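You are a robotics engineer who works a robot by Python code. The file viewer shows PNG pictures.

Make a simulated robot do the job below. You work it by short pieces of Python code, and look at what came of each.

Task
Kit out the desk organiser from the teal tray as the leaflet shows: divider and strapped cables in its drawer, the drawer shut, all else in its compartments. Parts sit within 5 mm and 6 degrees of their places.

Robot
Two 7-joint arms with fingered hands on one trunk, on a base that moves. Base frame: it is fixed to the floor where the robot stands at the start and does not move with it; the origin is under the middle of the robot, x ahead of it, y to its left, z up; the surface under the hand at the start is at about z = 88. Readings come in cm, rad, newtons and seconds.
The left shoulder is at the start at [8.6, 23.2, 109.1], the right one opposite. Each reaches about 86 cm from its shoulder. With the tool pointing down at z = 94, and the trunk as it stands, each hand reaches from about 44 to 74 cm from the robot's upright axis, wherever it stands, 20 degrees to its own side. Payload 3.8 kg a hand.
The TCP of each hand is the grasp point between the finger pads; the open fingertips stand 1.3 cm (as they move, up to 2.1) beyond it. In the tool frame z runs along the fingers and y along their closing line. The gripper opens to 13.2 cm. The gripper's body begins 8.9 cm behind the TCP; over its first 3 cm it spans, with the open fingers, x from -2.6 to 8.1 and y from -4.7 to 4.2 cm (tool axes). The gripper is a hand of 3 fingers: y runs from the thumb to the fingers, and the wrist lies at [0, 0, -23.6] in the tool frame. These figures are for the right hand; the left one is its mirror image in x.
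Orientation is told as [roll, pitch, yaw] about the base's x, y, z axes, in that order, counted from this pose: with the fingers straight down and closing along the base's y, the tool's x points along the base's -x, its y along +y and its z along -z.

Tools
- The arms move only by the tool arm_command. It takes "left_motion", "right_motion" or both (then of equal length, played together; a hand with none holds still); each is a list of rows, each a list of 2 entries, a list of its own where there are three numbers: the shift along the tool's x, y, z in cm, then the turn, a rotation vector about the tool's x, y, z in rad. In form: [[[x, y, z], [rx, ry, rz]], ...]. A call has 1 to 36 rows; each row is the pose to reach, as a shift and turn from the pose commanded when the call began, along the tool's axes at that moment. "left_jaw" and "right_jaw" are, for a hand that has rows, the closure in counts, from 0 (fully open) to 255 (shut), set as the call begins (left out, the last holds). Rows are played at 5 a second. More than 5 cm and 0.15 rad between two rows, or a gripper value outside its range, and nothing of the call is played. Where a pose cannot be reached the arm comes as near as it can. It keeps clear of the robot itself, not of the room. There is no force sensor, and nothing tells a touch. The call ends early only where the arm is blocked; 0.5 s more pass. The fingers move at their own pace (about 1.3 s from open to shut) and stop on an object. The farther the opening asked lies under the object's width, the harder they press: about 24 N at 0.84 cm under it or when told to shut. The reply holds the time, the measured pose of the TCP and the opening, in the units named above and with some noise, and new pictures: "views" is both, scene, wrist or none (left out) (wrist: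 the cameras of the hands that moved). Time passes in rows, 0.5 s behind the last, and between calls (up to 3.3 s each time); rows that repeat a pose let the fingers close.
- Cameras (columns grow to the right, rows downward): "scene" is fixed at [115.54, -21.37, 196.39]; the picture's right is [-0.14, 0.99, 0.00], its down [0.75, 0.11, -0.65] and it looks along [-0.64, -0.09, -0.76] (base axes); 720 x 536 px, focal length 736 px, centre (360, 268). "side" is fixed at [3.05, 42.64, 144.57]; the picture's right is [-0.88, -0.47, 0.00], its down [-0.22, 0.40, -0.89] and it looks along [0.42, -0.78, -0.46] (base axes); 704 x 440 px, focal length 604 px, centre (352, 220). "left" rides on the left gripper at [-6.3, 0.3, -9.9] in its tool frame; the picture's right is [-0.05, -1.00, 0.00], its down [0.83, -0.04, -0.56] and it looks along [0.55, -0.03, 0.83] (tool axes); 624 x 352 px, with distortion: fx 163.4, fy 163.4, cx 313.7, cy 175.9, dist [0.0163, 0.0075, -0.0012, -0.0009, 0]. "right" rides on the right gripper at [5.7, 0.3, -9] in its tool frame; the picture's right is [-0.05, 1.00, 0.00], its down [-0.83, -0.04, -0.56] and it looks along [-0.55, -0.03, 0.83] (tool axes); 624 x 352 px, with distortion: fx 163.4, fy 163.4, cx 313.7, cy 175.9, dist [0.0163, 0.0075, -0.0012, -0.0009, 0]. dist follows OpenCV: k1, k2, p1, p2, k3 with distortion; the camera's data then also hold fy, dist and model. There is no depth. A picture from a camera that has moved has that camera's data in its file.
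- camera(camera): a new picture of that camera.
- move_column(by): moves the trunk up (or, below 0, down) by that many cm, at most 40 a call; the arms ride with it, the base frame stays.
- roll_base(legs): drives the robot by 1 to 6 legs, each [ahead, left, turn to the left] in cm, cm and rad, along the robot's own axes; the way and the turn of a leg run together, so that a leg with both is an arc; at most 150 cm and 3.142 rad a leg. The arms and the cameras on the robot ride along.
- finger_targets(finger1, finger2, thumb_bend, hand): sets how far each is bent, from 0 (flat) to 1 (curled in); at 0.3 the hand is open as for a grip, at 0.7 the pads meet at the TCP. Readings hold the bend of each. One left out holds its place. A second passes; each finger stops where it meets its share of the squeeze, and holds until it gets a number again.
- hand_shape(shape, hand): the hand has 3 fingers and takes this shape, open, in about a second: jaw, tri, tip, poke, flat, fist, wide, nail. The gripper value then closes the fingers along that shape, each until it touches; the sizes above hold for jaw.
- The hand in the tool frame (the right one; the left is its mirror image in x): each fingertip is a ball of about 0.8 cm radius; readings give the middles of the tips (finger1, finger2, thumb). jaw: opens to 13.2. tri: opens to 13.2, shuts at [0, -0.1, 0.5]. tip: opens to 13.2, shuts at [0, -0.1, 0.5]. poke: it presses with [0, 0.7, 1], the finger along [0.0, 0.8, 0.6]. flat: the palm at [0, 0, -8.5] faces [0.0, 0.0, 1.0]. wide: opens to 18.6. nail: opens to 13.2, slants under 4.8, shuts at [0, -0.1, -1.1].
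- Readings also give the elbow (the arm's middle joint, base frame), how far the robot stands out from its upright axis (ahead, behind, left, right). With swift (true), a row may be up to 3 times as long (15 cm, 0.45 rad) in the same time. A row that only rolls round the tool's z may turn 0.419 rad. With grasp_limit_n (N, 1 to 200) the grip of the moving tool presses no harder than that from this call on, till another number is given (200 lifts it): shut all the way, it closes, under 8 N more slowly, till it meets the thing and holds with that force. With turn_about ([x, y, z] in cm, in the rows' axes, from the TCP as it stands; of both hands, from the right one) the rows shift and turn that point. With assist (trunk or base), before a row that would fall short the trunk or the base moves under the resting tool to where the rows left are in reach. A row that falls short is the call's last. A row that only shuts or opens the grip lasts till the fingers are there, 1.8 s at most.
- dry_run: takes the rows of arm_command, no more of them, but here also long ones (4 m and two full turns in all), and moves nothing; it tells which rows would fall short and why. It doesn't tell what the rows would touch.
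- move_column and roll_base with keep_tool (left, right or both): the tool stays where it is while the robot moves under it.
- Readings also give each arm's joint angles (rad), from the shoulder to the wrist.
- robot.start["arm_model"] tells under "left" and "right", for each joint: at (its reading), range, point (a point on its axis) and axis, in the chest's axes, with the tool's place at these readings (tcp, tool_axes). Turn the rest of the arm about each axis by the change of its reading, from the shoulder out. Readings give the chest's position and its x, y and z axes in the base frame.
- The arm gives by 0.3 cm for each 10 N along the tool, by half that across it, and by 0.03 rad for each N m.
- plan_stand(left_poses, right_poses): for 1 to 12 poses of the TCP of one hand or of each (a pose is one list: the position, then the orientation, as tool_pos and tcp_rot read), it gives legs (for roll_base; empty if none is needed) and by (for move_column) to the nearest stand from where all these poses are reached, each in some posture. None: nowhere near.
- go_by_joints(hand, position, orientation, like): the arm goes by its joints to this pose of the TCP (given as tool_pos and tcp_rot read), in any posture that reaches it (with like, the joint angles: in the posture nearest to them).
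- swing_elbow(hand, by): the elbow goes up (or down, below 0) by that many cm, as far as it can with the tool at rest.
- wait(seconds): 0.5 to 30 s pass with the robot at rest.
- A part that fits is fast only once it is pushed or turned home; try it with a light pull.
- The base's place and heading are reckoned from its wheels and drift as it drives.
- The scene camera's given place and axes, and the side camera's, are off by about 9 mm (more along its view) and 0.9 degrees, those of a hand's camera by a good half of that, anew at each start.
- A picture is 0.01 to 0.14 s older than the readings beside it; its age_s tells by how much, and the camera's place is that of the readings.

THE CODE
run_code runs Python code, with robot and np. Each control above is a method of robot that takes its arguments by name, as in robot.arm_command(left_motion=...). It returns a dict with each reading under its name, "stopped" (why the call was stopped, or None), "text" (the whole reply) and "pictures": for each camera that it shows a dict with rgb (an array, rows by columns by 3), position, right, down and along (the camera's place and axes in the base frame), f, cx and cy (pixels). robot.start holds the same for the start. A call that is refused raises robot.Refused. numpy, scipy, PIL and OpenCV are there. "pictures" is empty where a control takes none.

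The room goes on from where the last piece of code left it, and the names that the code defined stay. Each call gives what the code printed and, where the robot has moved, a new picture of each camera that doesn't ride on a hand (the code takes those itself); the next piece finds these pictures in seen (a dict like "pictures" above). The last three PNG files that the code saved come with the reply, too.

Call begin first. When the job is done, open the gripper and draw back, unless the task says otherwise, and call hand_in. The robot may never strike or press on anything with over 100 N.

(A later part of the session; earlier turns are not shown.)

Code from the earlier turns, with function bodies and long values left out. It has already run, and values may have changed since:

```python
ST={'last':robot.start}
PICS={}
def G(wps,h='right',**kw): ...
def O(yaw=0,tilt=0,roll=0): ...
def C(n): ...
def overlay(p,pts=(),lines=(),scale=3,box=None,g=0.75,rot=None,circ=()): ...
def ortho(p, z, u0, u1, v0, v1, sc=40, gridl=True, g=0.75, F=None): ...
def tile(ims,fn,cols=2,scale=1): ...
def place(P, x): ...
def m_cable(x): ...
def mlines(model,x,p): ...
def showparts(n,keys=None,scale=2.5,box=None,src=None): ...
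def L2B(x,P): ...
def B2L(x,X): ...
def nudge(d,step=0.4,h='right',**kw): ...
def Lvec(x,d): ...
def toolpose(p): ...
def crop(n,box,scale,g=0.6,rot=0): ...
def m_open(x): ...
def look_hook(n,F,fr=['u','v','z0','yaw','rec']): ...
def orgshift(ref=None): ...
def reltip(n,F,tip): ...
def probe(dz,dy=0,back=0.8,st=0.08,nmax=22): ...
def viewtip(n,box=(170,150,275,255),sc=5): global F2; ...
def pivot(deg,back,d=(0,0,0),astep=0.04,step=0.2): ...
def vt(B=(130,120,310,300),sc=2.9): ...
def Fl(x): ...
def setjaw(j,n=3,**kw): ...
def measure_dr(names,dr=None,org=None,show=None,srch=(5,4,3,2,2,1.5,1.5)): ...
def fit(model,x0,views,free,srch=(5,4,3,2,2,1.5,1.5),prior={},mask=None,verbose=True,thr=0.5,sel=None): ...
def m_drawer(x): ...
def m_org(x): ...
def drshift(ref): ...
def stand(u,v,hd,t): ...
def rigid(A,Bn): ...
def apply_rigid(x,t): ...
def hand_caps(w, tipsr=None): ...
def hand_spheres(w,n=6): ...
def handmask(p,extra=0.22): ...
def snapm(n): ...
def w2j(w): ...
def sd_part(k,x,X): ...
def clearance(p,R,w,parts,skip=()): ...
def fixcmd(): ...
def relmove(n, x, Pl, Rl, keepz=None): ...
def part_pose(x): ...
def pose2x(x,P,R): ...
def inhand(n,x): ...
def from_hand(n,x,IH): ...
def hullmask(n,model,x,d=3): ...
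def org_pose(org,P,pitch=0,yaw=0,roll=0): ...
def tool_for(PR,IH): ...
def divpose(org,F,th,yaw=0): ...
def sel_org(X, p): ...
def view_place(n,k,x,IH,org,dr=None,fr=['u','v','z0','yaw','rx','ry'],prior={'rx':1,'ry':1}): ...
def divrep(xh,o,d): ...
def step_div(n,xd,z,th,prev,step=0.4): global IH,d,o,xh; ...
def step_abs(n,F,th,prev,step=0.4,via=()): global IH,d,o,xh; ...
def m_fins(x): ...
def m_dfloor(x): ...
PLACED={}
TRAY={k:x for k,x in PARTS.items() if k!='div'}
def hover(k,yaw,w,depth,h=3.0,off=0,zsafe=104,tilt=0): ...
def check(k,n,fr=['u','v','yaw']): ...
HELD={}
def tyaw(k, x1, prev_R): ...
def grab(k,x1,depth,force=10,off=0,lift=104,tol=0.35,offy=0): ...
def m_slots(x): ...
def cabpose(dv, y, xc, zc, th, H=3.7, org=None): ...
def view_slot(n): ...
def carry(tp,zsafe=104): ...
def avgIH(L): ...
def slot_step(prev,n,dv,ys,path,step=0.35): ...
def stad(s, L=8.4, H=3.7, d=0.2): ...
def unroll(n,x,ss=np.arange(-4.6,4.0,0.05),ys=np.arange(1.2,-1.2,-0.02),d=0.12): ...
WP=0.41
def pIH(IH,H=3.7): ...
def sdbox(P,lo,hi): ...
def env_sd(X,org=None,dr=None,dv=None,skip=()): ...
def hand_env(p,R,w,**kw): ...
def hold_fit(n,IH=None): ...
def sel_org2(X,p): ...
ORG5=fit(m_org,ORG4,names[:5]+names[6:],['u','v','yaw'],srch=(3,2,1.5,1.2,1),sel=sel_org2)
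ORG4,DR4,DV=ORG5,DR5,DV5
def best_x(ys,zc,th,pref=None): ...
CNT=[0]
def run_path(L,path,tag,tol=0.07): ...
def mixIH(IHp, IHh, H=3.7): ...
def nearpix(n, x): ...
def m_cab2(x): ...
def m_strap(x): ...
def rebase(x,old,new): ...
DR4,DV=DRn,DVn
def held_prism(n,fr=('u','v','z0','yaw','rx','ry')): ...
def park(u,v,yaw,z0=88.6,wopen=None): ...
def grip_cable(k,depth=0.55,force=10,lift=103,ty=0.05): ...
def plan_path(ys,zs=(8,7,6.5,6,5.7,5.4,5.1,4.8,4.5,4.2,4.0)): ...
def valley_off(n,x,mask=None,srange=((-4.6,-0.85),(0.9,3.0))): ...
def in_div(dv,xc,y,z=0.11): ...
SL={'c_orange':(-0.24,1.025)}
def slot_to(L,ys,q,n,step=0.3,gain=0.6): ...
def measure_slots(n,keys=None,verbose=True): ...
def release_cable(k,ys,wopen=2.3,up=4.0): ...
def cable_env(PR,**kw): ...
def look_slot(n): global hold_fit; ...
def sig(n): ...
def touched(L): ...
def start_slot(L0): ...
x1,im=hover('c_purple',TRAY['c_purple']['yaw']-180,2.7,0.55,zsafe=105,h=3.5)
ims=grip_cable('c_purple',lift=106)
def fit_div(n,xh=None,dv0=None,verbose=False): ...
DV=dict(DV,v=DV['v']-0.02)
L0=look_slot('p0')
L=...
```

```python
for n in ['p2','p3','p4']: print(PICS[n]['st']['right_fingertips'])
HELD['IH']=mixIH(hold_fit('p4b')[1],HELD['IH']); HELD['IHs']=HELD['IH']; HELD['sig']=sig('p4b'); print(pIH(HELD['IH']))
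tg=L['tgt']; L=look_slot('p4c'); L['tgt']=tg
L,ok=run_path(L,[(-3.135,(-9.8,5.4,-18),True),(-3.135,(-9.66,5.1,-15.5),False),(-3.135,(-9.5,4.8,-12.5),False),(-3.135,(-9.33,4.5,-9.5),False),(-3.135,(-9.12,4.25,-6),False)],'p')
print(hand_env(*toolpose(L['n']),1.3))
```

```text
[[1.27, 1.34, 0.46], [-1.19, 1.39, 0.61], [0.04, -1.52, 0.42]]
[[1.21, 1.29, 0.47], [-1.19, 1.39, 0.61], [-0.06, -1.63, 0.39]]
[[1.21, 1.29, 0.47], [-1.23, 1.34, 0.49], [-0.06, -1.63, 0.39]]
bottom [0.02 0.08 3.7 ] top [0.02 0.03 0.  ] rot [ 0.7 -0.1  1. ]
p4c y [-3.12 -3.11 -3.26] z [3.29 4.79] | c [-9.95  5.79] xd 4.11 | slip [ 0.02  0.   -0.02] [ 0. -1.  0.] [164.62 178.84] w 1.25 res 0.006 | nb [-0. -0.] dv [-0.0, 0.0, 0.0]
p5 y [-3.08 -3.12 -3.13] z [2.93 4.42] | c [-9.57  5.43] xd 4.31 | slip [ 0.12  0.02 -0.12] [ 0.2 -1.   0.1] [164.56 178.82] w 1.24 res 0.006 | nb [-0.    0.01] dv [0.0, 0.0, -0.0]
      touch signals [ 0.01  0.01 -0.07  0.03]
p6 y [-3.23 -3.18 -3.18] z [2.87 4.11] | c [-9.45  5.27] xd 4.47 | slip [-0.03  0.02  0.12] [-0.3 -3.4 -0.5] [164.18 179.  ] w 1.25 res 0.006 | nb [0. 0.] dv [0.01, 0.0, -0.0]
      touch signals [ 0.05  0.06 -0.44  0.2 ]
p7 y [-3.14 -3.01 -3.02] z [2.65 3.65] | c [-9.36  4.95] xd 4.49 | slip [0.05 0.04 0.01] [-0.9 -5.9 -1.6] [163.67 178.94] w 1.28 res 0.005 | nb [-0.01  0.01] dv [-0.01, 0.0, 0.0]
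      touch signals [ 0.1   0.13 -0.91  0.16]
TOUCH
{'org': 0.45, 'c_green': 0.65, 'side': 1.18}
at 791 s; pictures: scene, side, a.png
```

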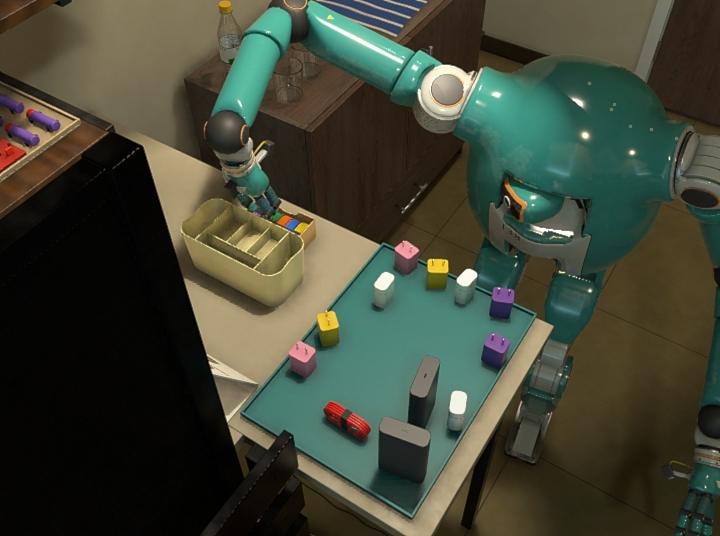

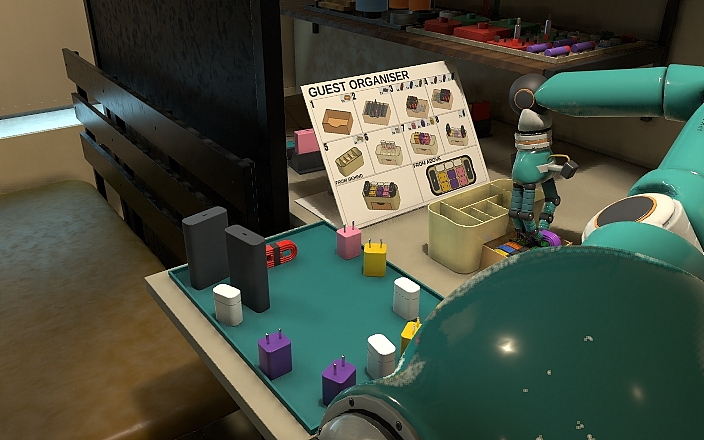

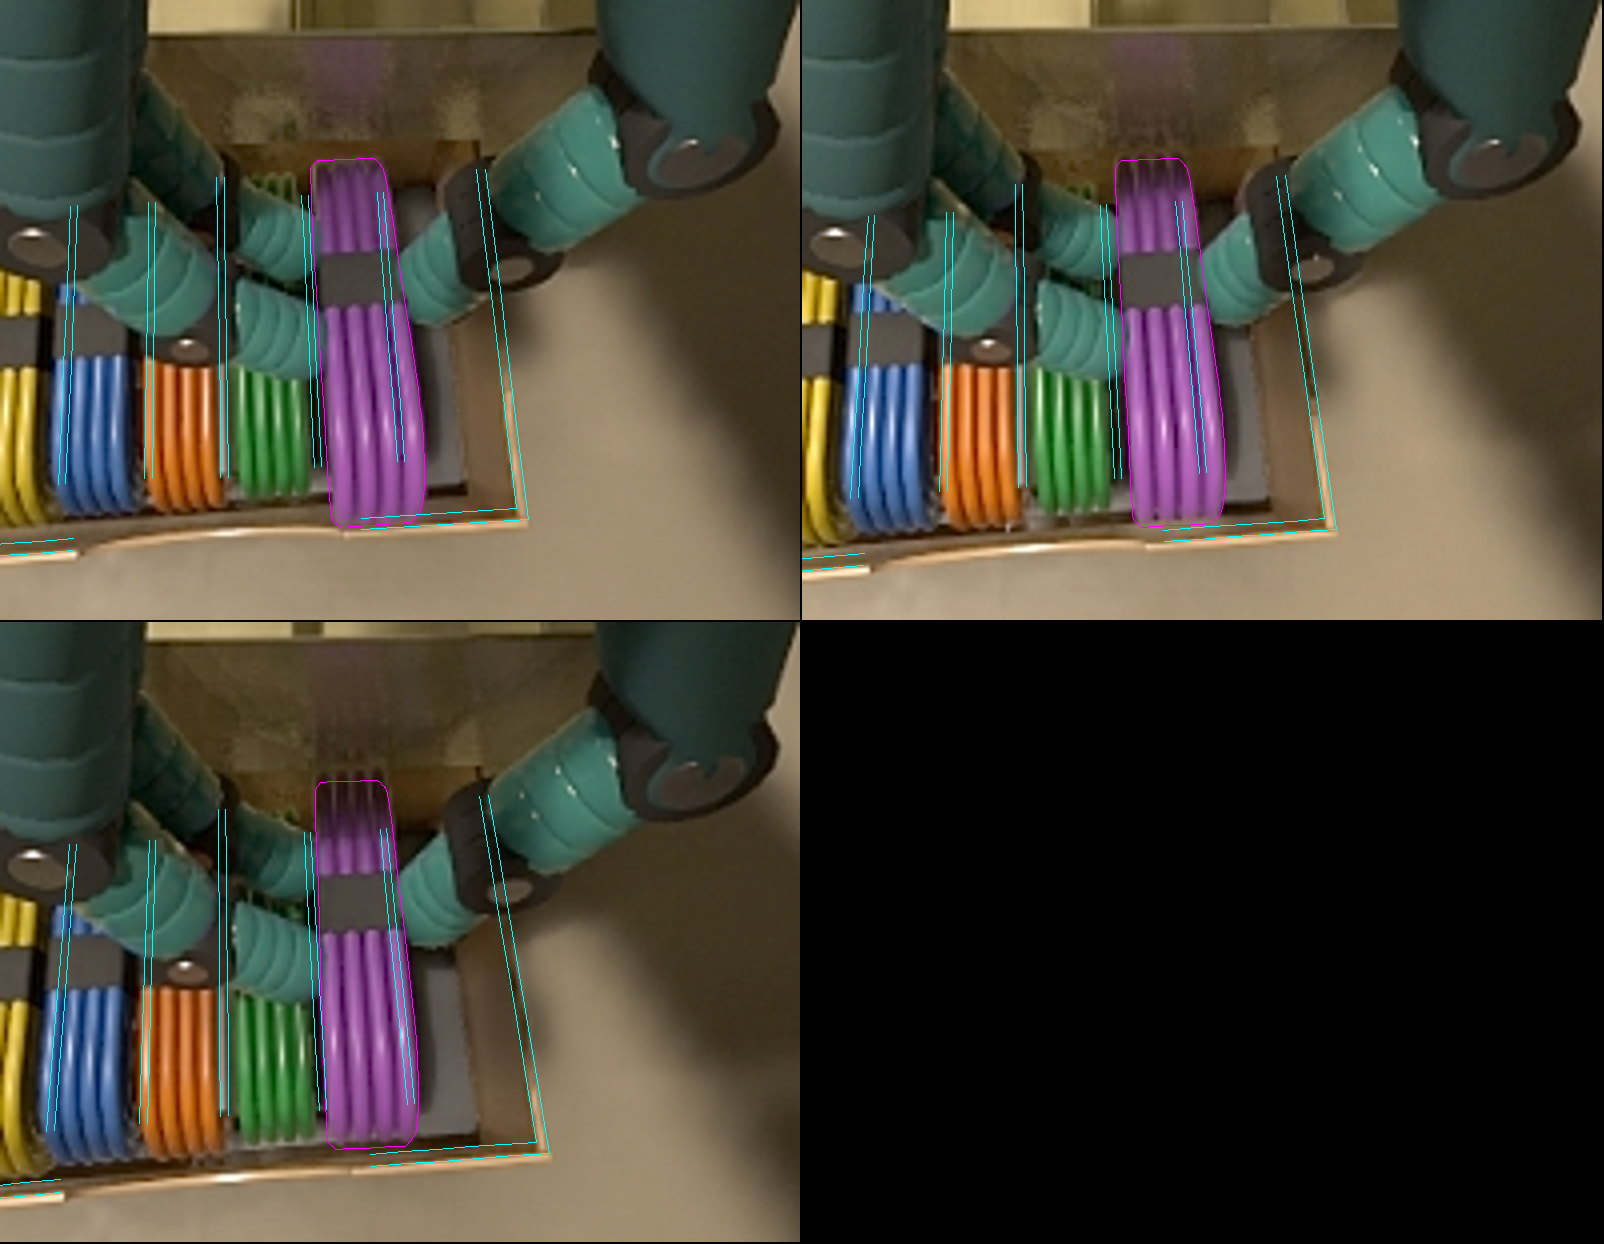

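```python
print(orgshift())
nudge(Lvec(DV,[-0.35,0,0.65]),0.2)
Is=[]
for n in ['p8','p8b']:
    x,I=hold_fit(n); Is.append(I); print(pIH(I),x['_res'],nearpix(n,x),ST['last']['right_gripper_width'])
print(orgshift())
tile([overlay(C('p8'),lines=mlines(m_cab2,x,C('p8')),scale=4,box=(225,110,425,265),g=0.6),crop('p8',(225,110,425,265),4,g=0.5),crop('p7',(225,110,425,265),4,g=0.5),crop('p5',(225,110,425,265),4,g=0.5)],'a.png')
```

```text
[-3.52  1.03 -1.8   1.6 ]
bottom [0.   0.12 3.75] top [-0.01  0.07  0.05] rot [0.9 0.3 1.2] 0.00578461891572141 [164.61 179.05] 1.34
bottom [-0.02  0.12  3.73] top [0.01 0.07 0.03] rot [ 0.8 -0.5  1.3] 0.0064345222539977705 [164.59 179.02] 1.34
[-2.87  1.45 -1.75  1.6 ]
at 793 s; pictures: scene, side, a.png
```

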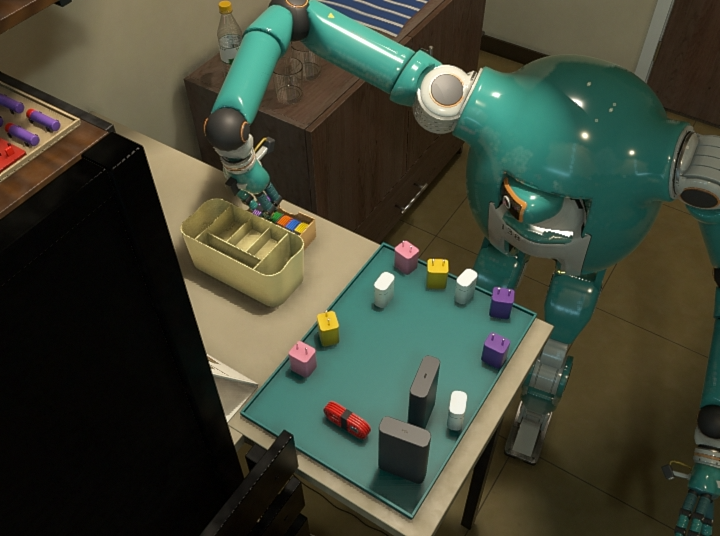

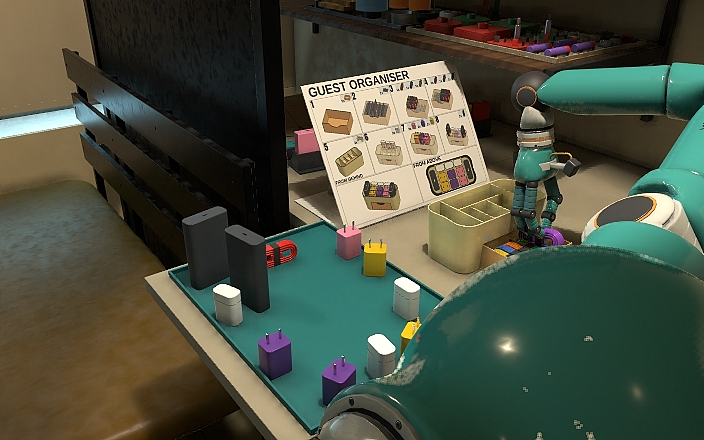

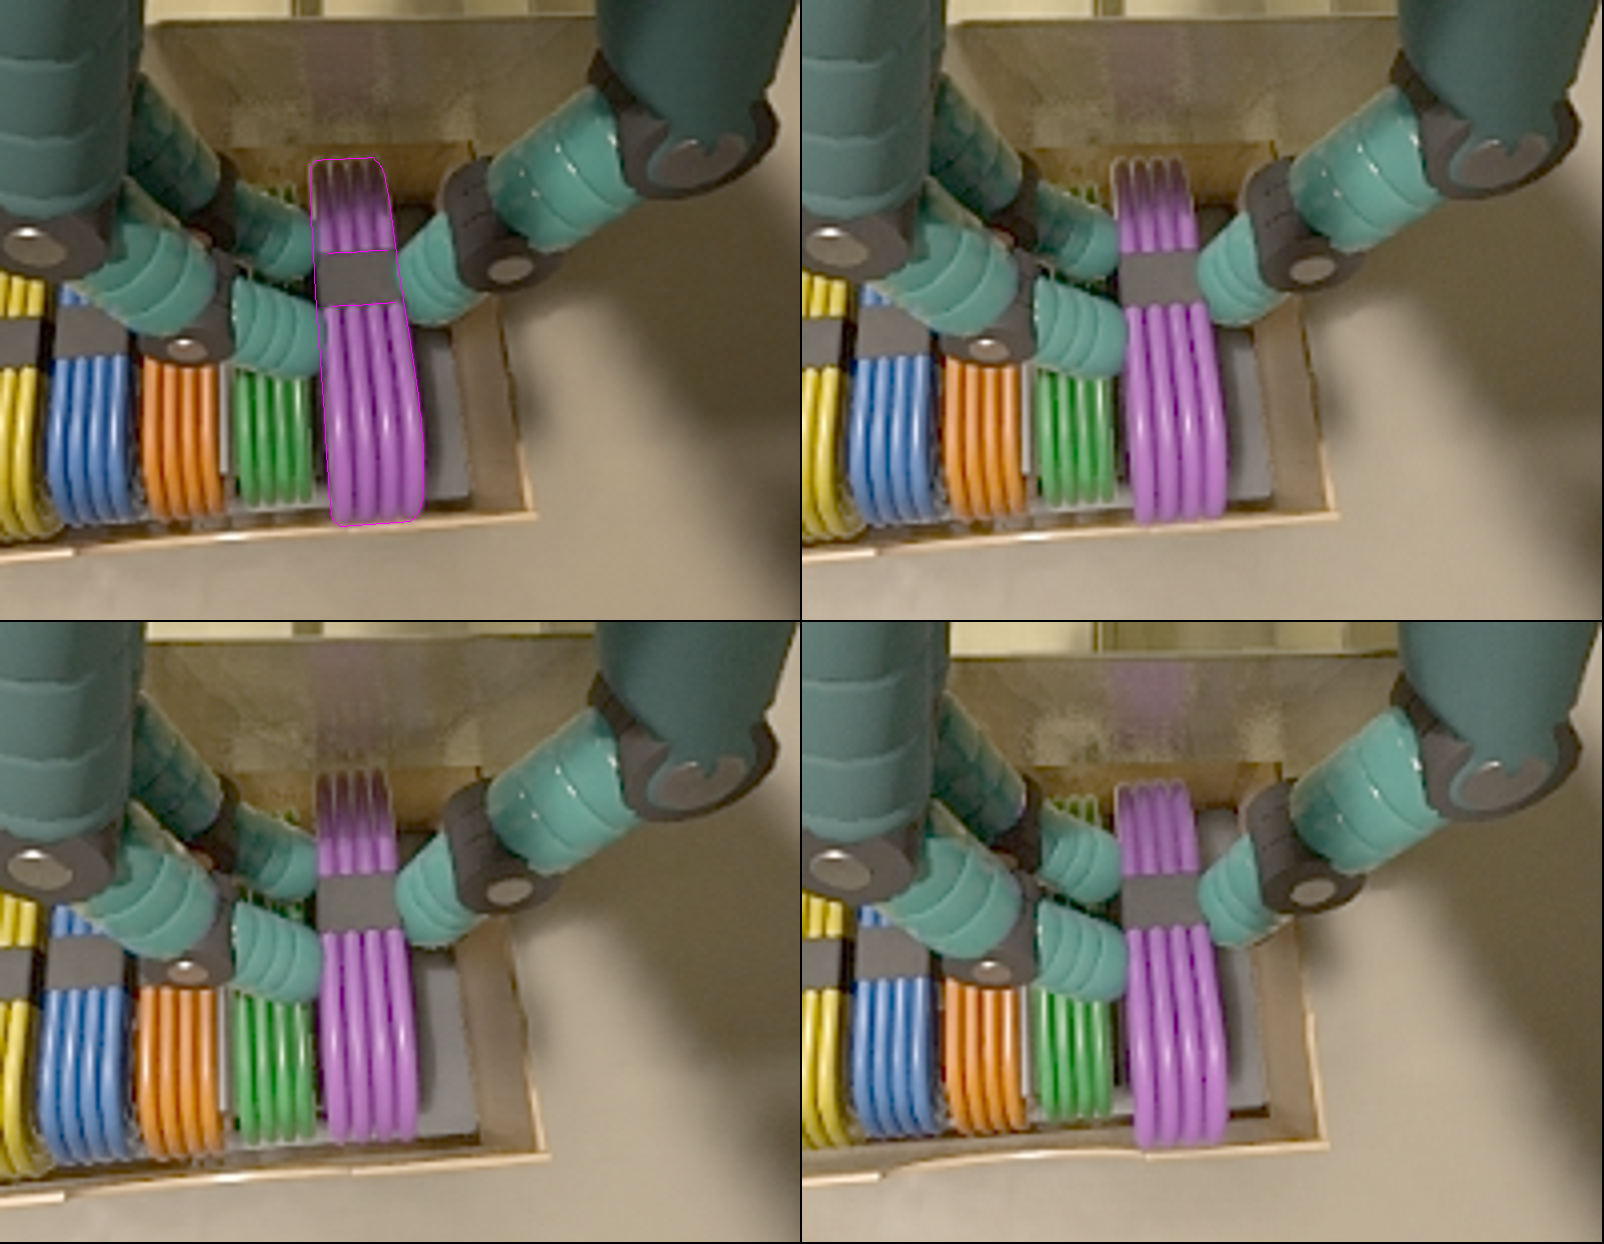

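```python
ORG4=dict(ORG4,u=ORG4['u']+0.13,yaw=ORG4['yaw']+0.75)
HELD['IH']=avgIH(Is); HELD['IHs']=HELD['IH']; HELD['sig']=sig('p8b')
L=look_slot('p9'); CNT[0]=9
print(B2L(ORG4,L2B(DV,[0,0,0])))
for q in [(-10.0,5.6,-17),(-9.92,5.3,-17),(-9.82,5.05,-16),(-9.65,4.8,-13),(-9.47,4.5,-10),(-9.25,4.25,-6)]:
    PR=cabpose(DV,-3.135,*q); print(q,cable_env(PR),hand_env(*tool_for(PR,HELD['IH']),1.3))
L,ok=run_path(L,[(-3.02,(-9.98,5.55,-17),True),(-3.02,(-9.92,5.3,-17),False),(-3.02,(-9.82,5.05,-16),False),(-3.02,(-9.68,4.8,-14),False)],'p',tol=0.06)
```

```text
p9 y [-3.03 -3.06 -3.08] z [3.03 4.05] | c [-10.02   5.35] xd 4.14 | slip [ 0.02  0.   -0.02] [ 0.1 -0.6  0.1] [164.66 179.02] w 1.34 res 0.006 | nb [0. 0.] dv [-0.0, 0.0, 0.0]
[-9.22 -0.27  0.69]
(-10.0, 5.6, -17) {'org': 0.56, 'back': 1.24, 'front': 0.4} {'org': 0.73, 'c_green': 1.22, 'side': 1.58}
(-9.92, 5.3, -17) {'org': 0.59, 'back': 1.16, 'front': 0.31} {'org': 0.52, 'c_green': 0.92, 'side': 1.35}
(-9.82, 5.05, -16) {'org': 0.59, 'back': 1.05, 'front': 0.27} {'org': 0.45, 'c_green': 0.69, 'side': 1.17}
(-9.65, 4.8, -13) {'org': 0.48, 'back': 0.85, 'front': 0.32} {'c_green': 0.52, 'org': 0.53, 'side': 1.02}
(-9.47, 4.5, -10) {'org': 0.44, 'back': 0.64, 'front': 0.44} {'c_green': 0.29, 'org': 0.62, 'side': 0.85}
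(-9.25, 4.25, -6) {'org': 0.34, 'back': 0.4, 'front': 0.63} {'c_green': 0.14, 'side': 0.72, 'org': 0.8}
p10 y [-3.01 -3.04 -3.04] z [3.12 4.47] | c [-9.84  5.56] xd 4.28 | slip [ 0.13  0.02 -0.15] [ 0.  -1.8  0.1] [164.54 178.93] w 1.31 res 0.007 | nb [-0.01  0.  ] dv [-0.07, 0.0, 0.0]
      touch signals [ 0.01  0.01 -0.04 -0.07]
p11 y [-2.98 -3.   -3.  ] z [2.82 4.19] | c [-9.8   5.27] xd 4.27 | slip [ 0.15  0.04 -0.18] [-0. -2. -0.] [164.46 178.84] w 1.28 res 0.006 | nb [-0.    0.01] dv [-0.01, 0.0, 0.0]
      touch signals [ 0.03  0.03 -0.1  -0.14]
p12 y [-2.97 -2.98 -2.99] z [2.48 3.79] | c [-9.69  4.91] xd 4.31 | slip [ 0.2   0.05 -0.25] [ 0.1 -1.6  0. ] [164.46 178.84] w 1.28 res 0.007 | nb [-0.01  0.02] dv [0.06, 0.0, -0.0]
      touch signals [ 0.03  0.03 -0.1  -0.14]
p13 y [-2.97 -2.92 -2.99] z [2.46 3.6 ] | c [-9.59  4.82] xd 4.4 | slip [ 0.25  0.05 -0.27] [ 0.1  1.3 -0.2] [164.46 178.85] w 1.28 res 0.007 | nb [-0.01  0.02] dv [-0.02, 0.0, 0.0]
      touch signals [ 0.03  0.03 -0.09 -0.13]
at 798 s; pictures: scene, side, a.png
```

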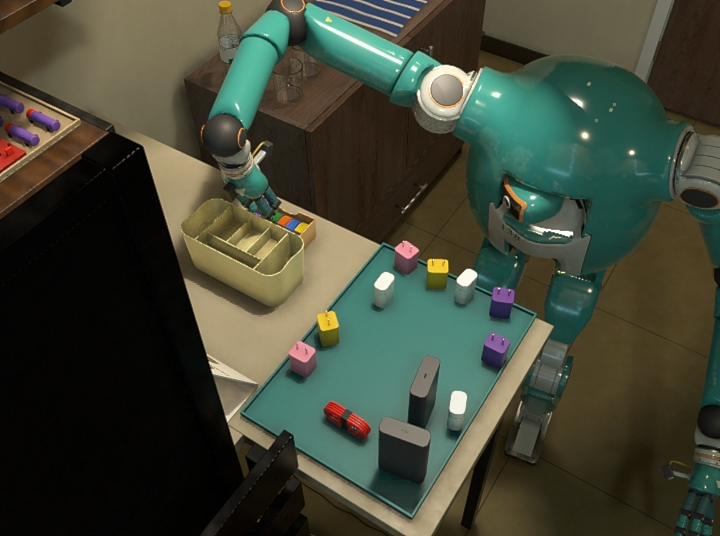

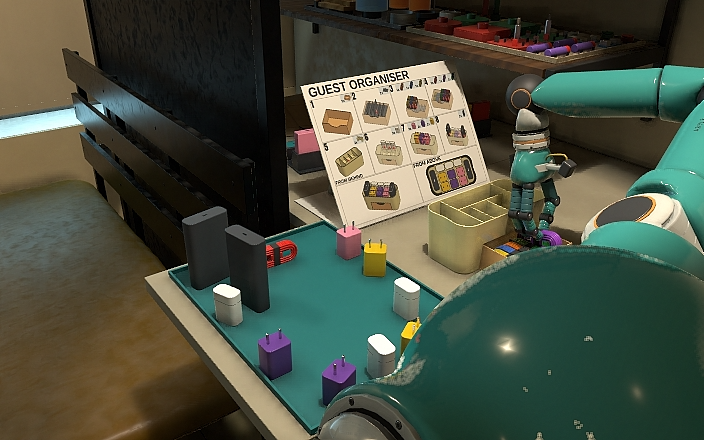

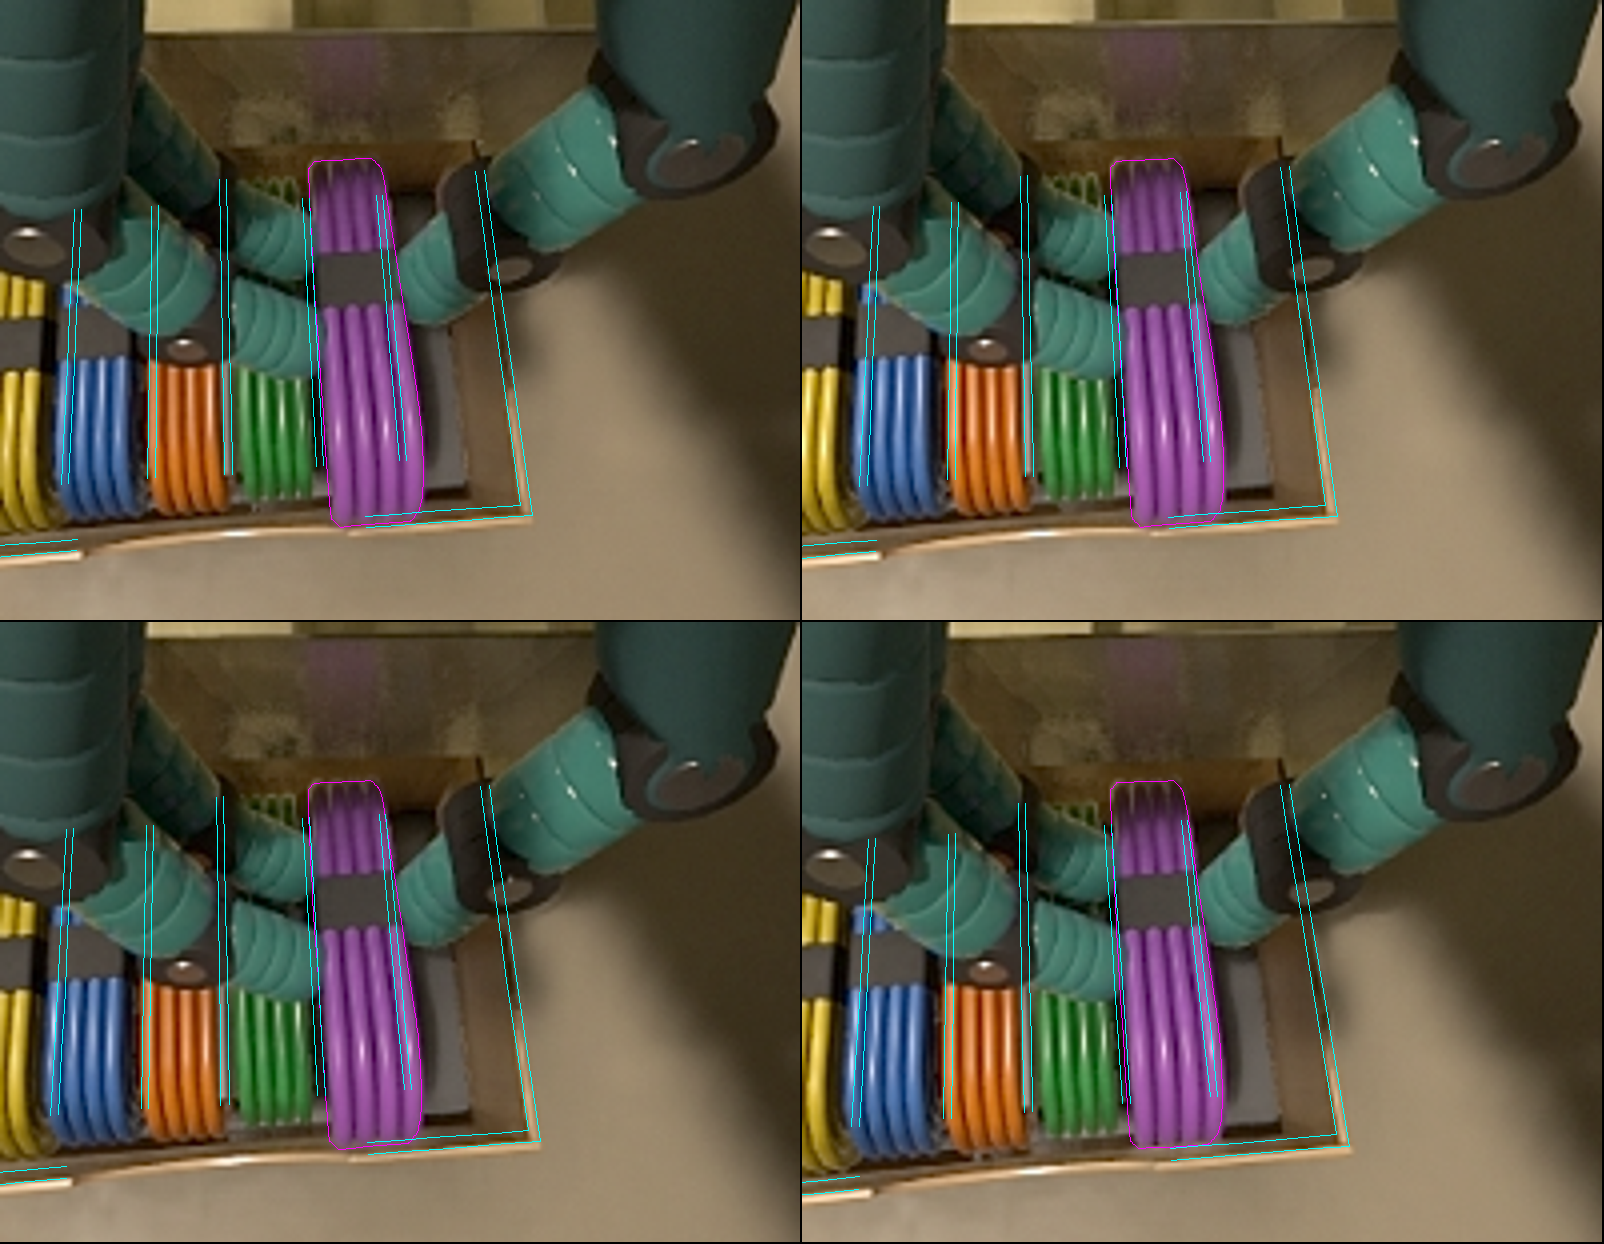

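```python
L,ok=run_path(L,[(-3.0,(-9.5,4.5,-10.5),False),(-3.0,(-9.27,4.28,-6),False)],'p')
print(hand_env(*toolpose(L['n']),1.3),orgshift())
if ok: release_cable('c_purple',-3.05,wopen=2.3)
```

```text
p14 y [-3.04 -3.06 -3.01] z [2.31 3.15] | c [-9.52  4.55] xd 4.48 | slip [ 0.08  0.04 -0.07] [-0.4 -2.9 -0.2] [164.52 179.03] w 1.33 res 0.006 | nb [-0.01  0.01] dv [0.02, 0.0, -0.0]
      touch signals [ 0.05  0.05 -0.02  0.03]
p15 y [-2.99 -2.98 -2.96] z [2.12 2.61] | c [-9.26  4.2 ] xd 4.87 | slip [ 0.06  0.06 -0.05] [-0.6 -2.9  0. ] [164.48 178.75] w 1.35 res 0.005 | nb [-0.01  0.02] dv [-0.06, 0.0, 0.0]
      touch signals [ 0.08  0.06 -0.03 -0.2 ]
TOUCH
{'c_green': 0.09, 'side': 0.76, 'org': 0.85} [-2.09  1.86 -1.81  1.62]
at 801 s; pictures: scene, side, a.png
```

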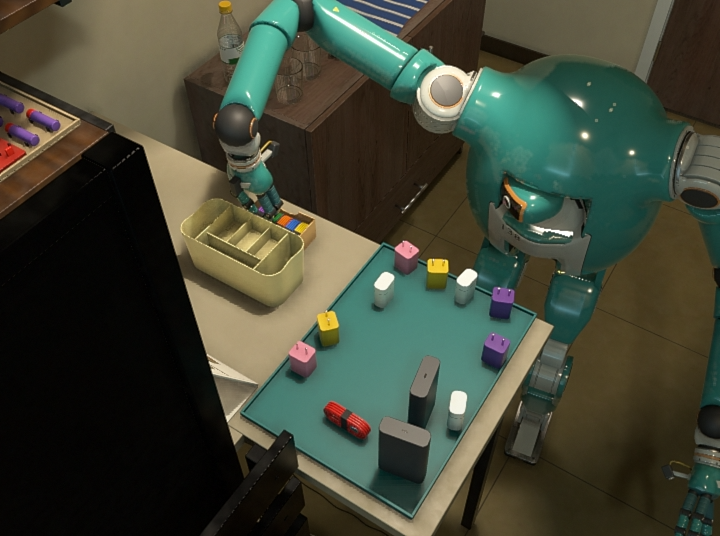

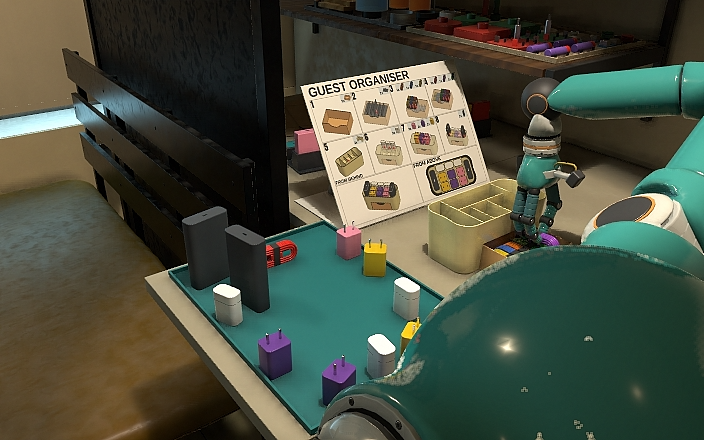

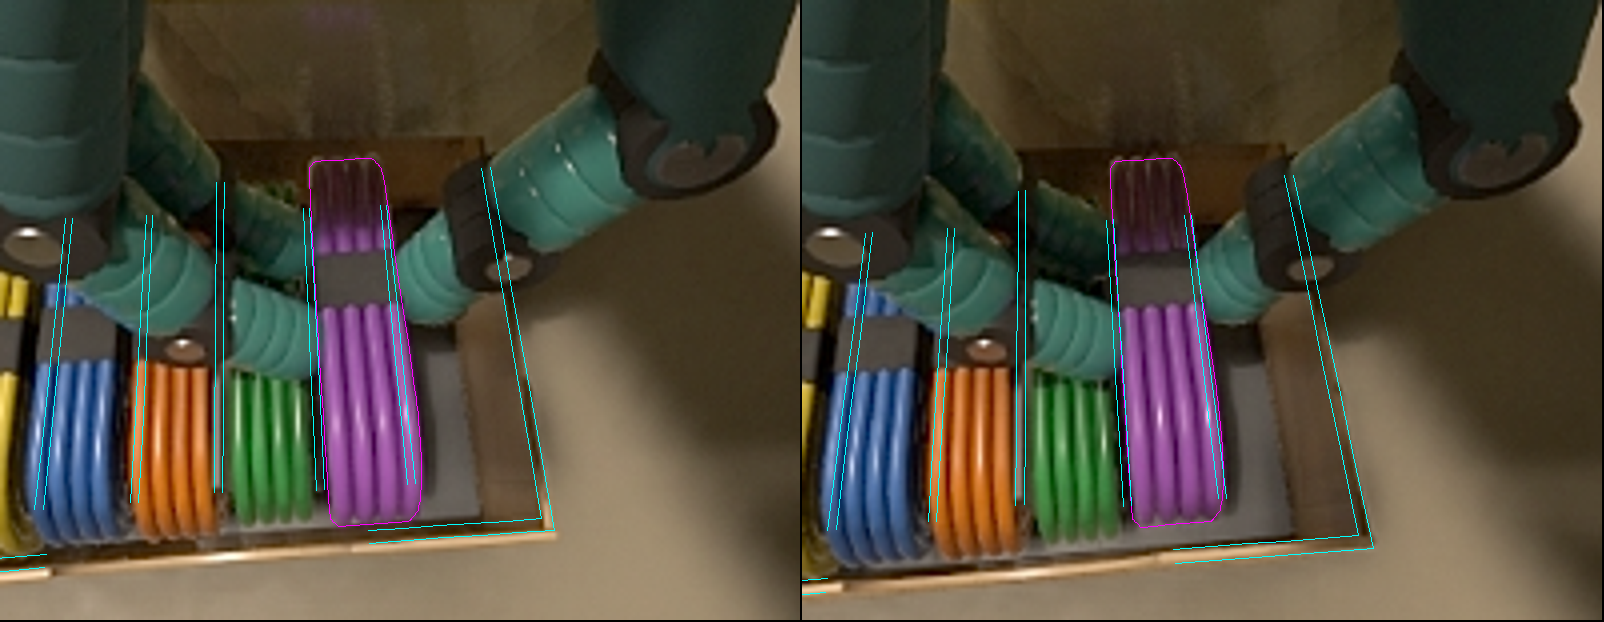

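```python
release_cable('c_purple',-3.05,wopen=2.3); print(orgshift())
```

```text
c_purple_r0 c_orange in div [-0.23  1.  ] x in drawer 4.56 q [ 0.99 38.  ]
c_purple_r0 c_blue in div [-0.18  3.05] x in drawer 4.58 q [ 0.96 38.  ]
c_purple_r0 c_yellow in div [-0.33  5.04] x in drawer 4.41 q [ 0.98 38.  ]
c_purple_r0 c_green in div [-0.13 -1.05] x in drawer 4.68 q [ 1. 32.]
c_purple_r0 c_purple in div [-0.29 -3.04] x in drawer 4.54 q [ 0.99 38.  ]
c_purple_r1 c_orange in div [-0.23  1.02] x in drawer 4.58 q [ 0.99 38.  ]
c_purple_r1 c_blue in div [-0.18  3.08] x in drawer 4.62 q [ 0.73 38.  ]
c_purple_r1 c_yellow in div [-0.34  5.1 ] x in drawer 4.46 q [ 0.94 38.  ]
c_purple_r1 c_green in div [-0.07 -1.04] x in drawer 4.73 q [ 0.99 38.  ]
c_purple_r1 c_purple in div [-0.32 -3.05] x in drawer 4.48 q [ 0.95 38.  ]
dv [-0.04, 0.0, 0.0] dr [0.2, -0.06, 0.13, -0.12]
[-1.94  1.78 -1.72  1.58]
at 806 s; pictures: scene, side, a.png
```

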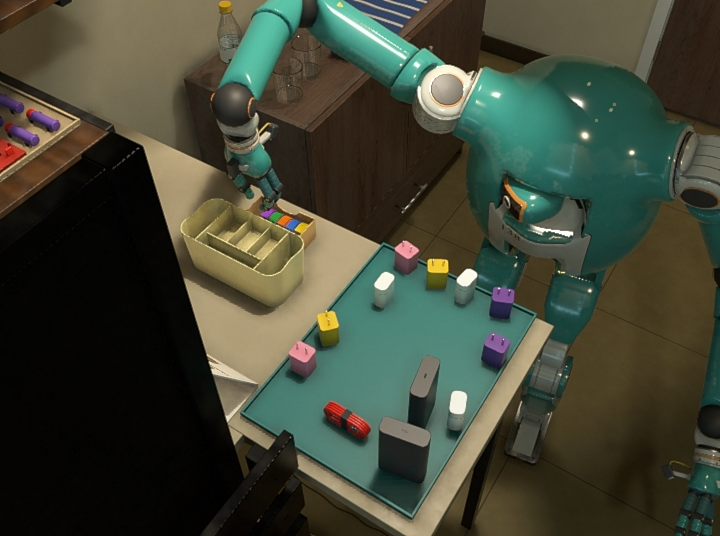

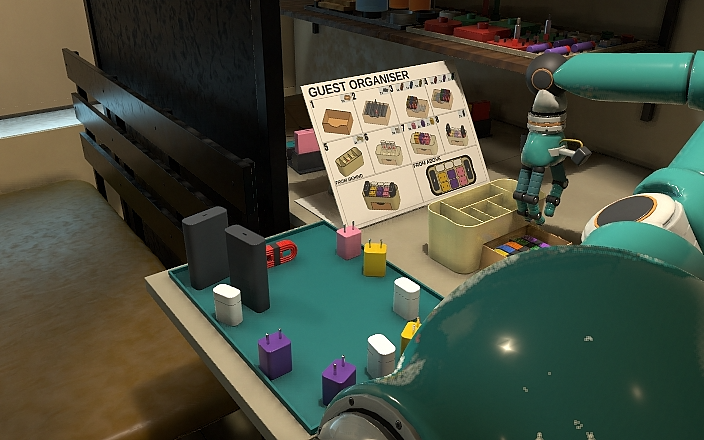

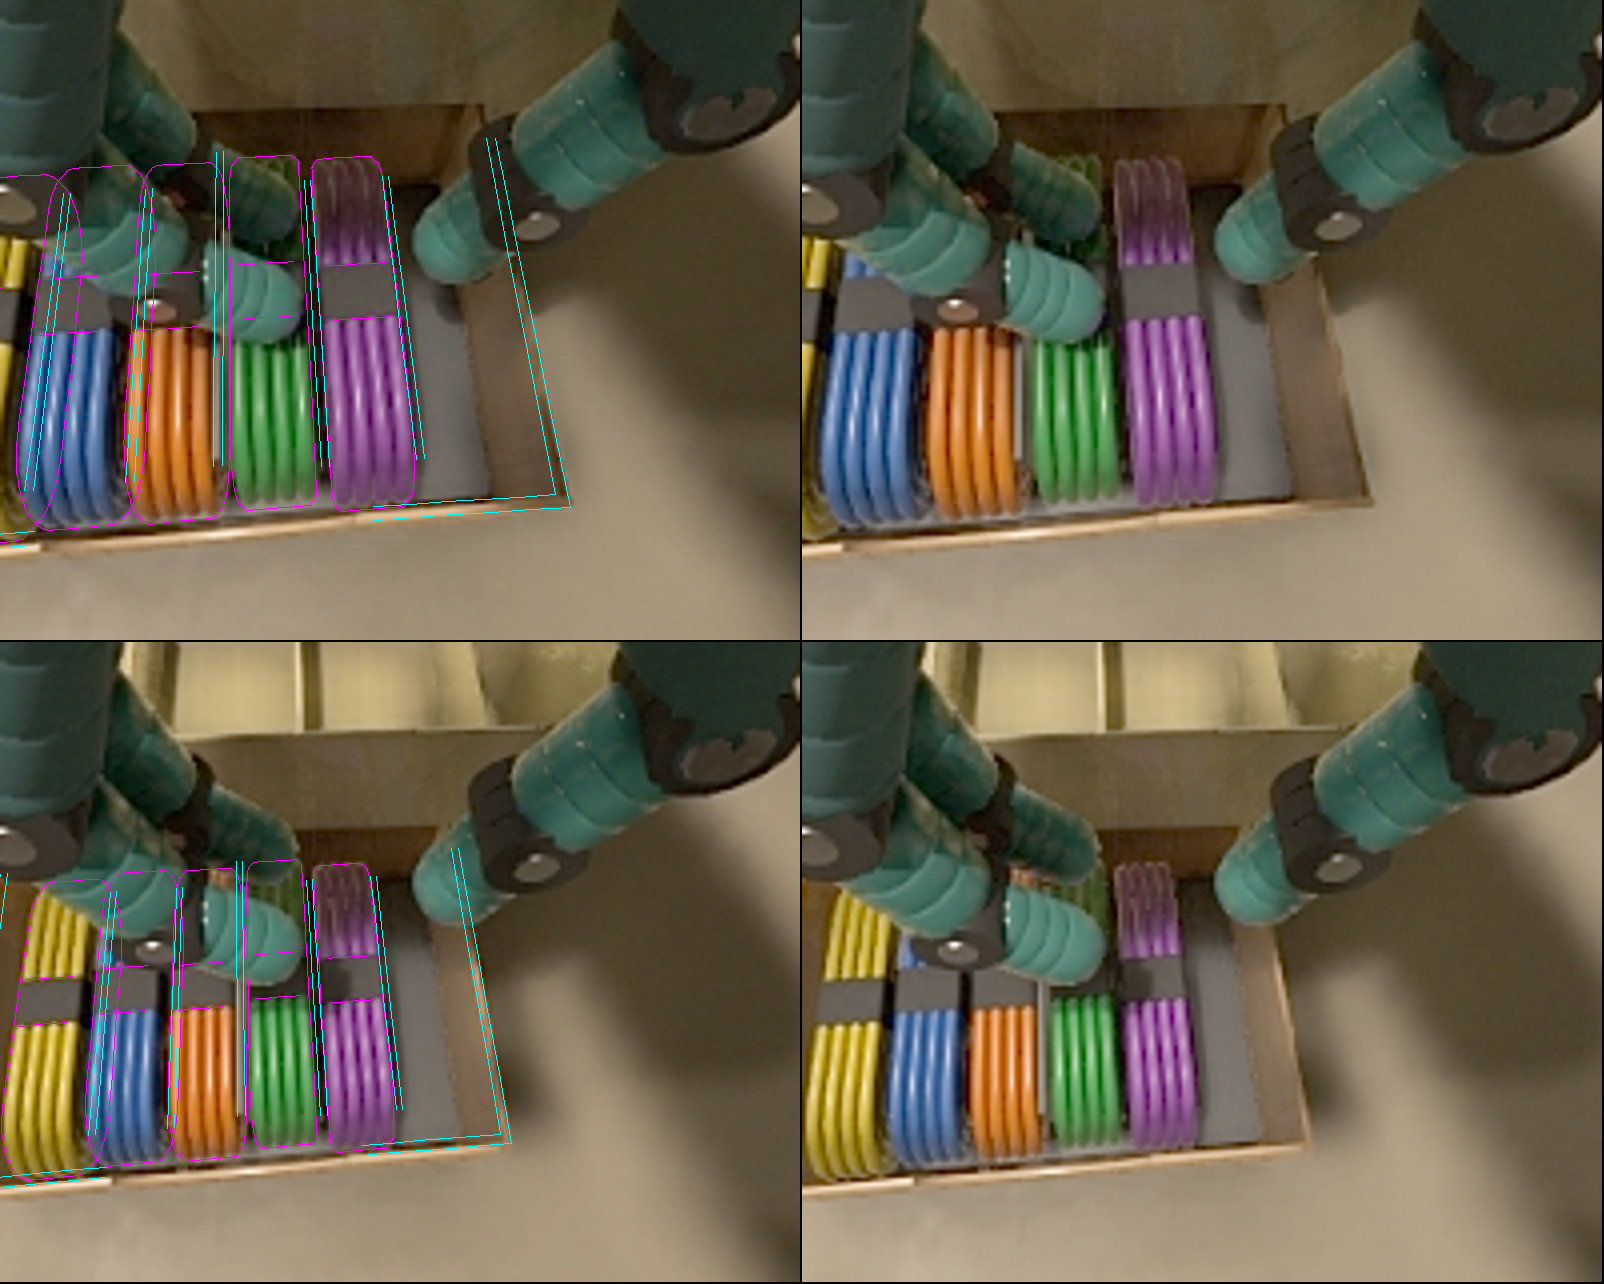

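```python
ORG4=ORG5; names=[]; fixcmd()
nudge([0,0,3],1.0)
for i,(X,Y,Z,yw,tl) in enumerate([(-10.5,-3,12,0,-25),(-10.5,3,12,0,-25),(-13,0,10,0,-25),(-9.5,-5,14,0,0),(-9.5,0,14,0,0),(-3,0,15.5,0,0),(-3,-5,15.5,0,0)]):
    tp=(L2B(ORG4,[X,Y,Z]),O(ORG4['yaw']+yw,tl)); assert min(hand_env(*tp,11).values())>0.8
    G([tp],step=1.2,jaw=w2j(11),quiet=True); n=f'z{i}'; snapm(n); names.append(n)
def m_dr_out(x):
    w=x['dw']/2; h=x['dh']; s=x['sl']; o=0.11
    return place(np.array([[7.5,w-o,h+s*7.5],[o,w-o,h],[o,3,h],[o,-3,h],[o,-w+o,h],[7.5,-w+o,h+s*7.5]]),x),False,[[0,1,2],[3,4,5]]
ORG6=fit(m_org,ORG4,names[3:],['u','v','yaw'],srch=(3,2,1.5,1.2,1),sel=sel_org2)
DR6=fit(m_drawer,DR4,names[:5],['u','v','yaw'],srch=(2,1.5,1.2,1))
print([round(ORG4[a],2) for a in('u','v','yaw')],[round(DR4[a],2) for a in('u','v','yaw')])
ims=[]
for n in names[:3]:
    a=ortho(C(n),88+4.8,-1.5,10.5,-7.5,7.5,sc=52,gridl=True,g=0.65,F=Fl(DR6)); ims.append(a)
ims.append(overlay(C('z5'),lines=mlines(m_org,ORG6,C('z5'))+[(L_,(0,255,255)) for L_ in mlines(m_drawer,DR6,C('z5'))],scale=3.2,box=(200,110,440,305)))
tile(ims,'a.png')
```

```text
{'u': 48.23, 'v': -41.11, 'yaw': -1.59} n 3957 med 0.37 sd [0.   0.01 0.05]
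{'u': 34.07, 'v': -41.05, 'yaw': 0.09} n 1288 med 0.34 sd [0.01 0.01 0.07]
[48.25, -41.06, -1.84] [34.09, -41.05, -0.25]
at 820 s; pictures: scene, side, a.png
```

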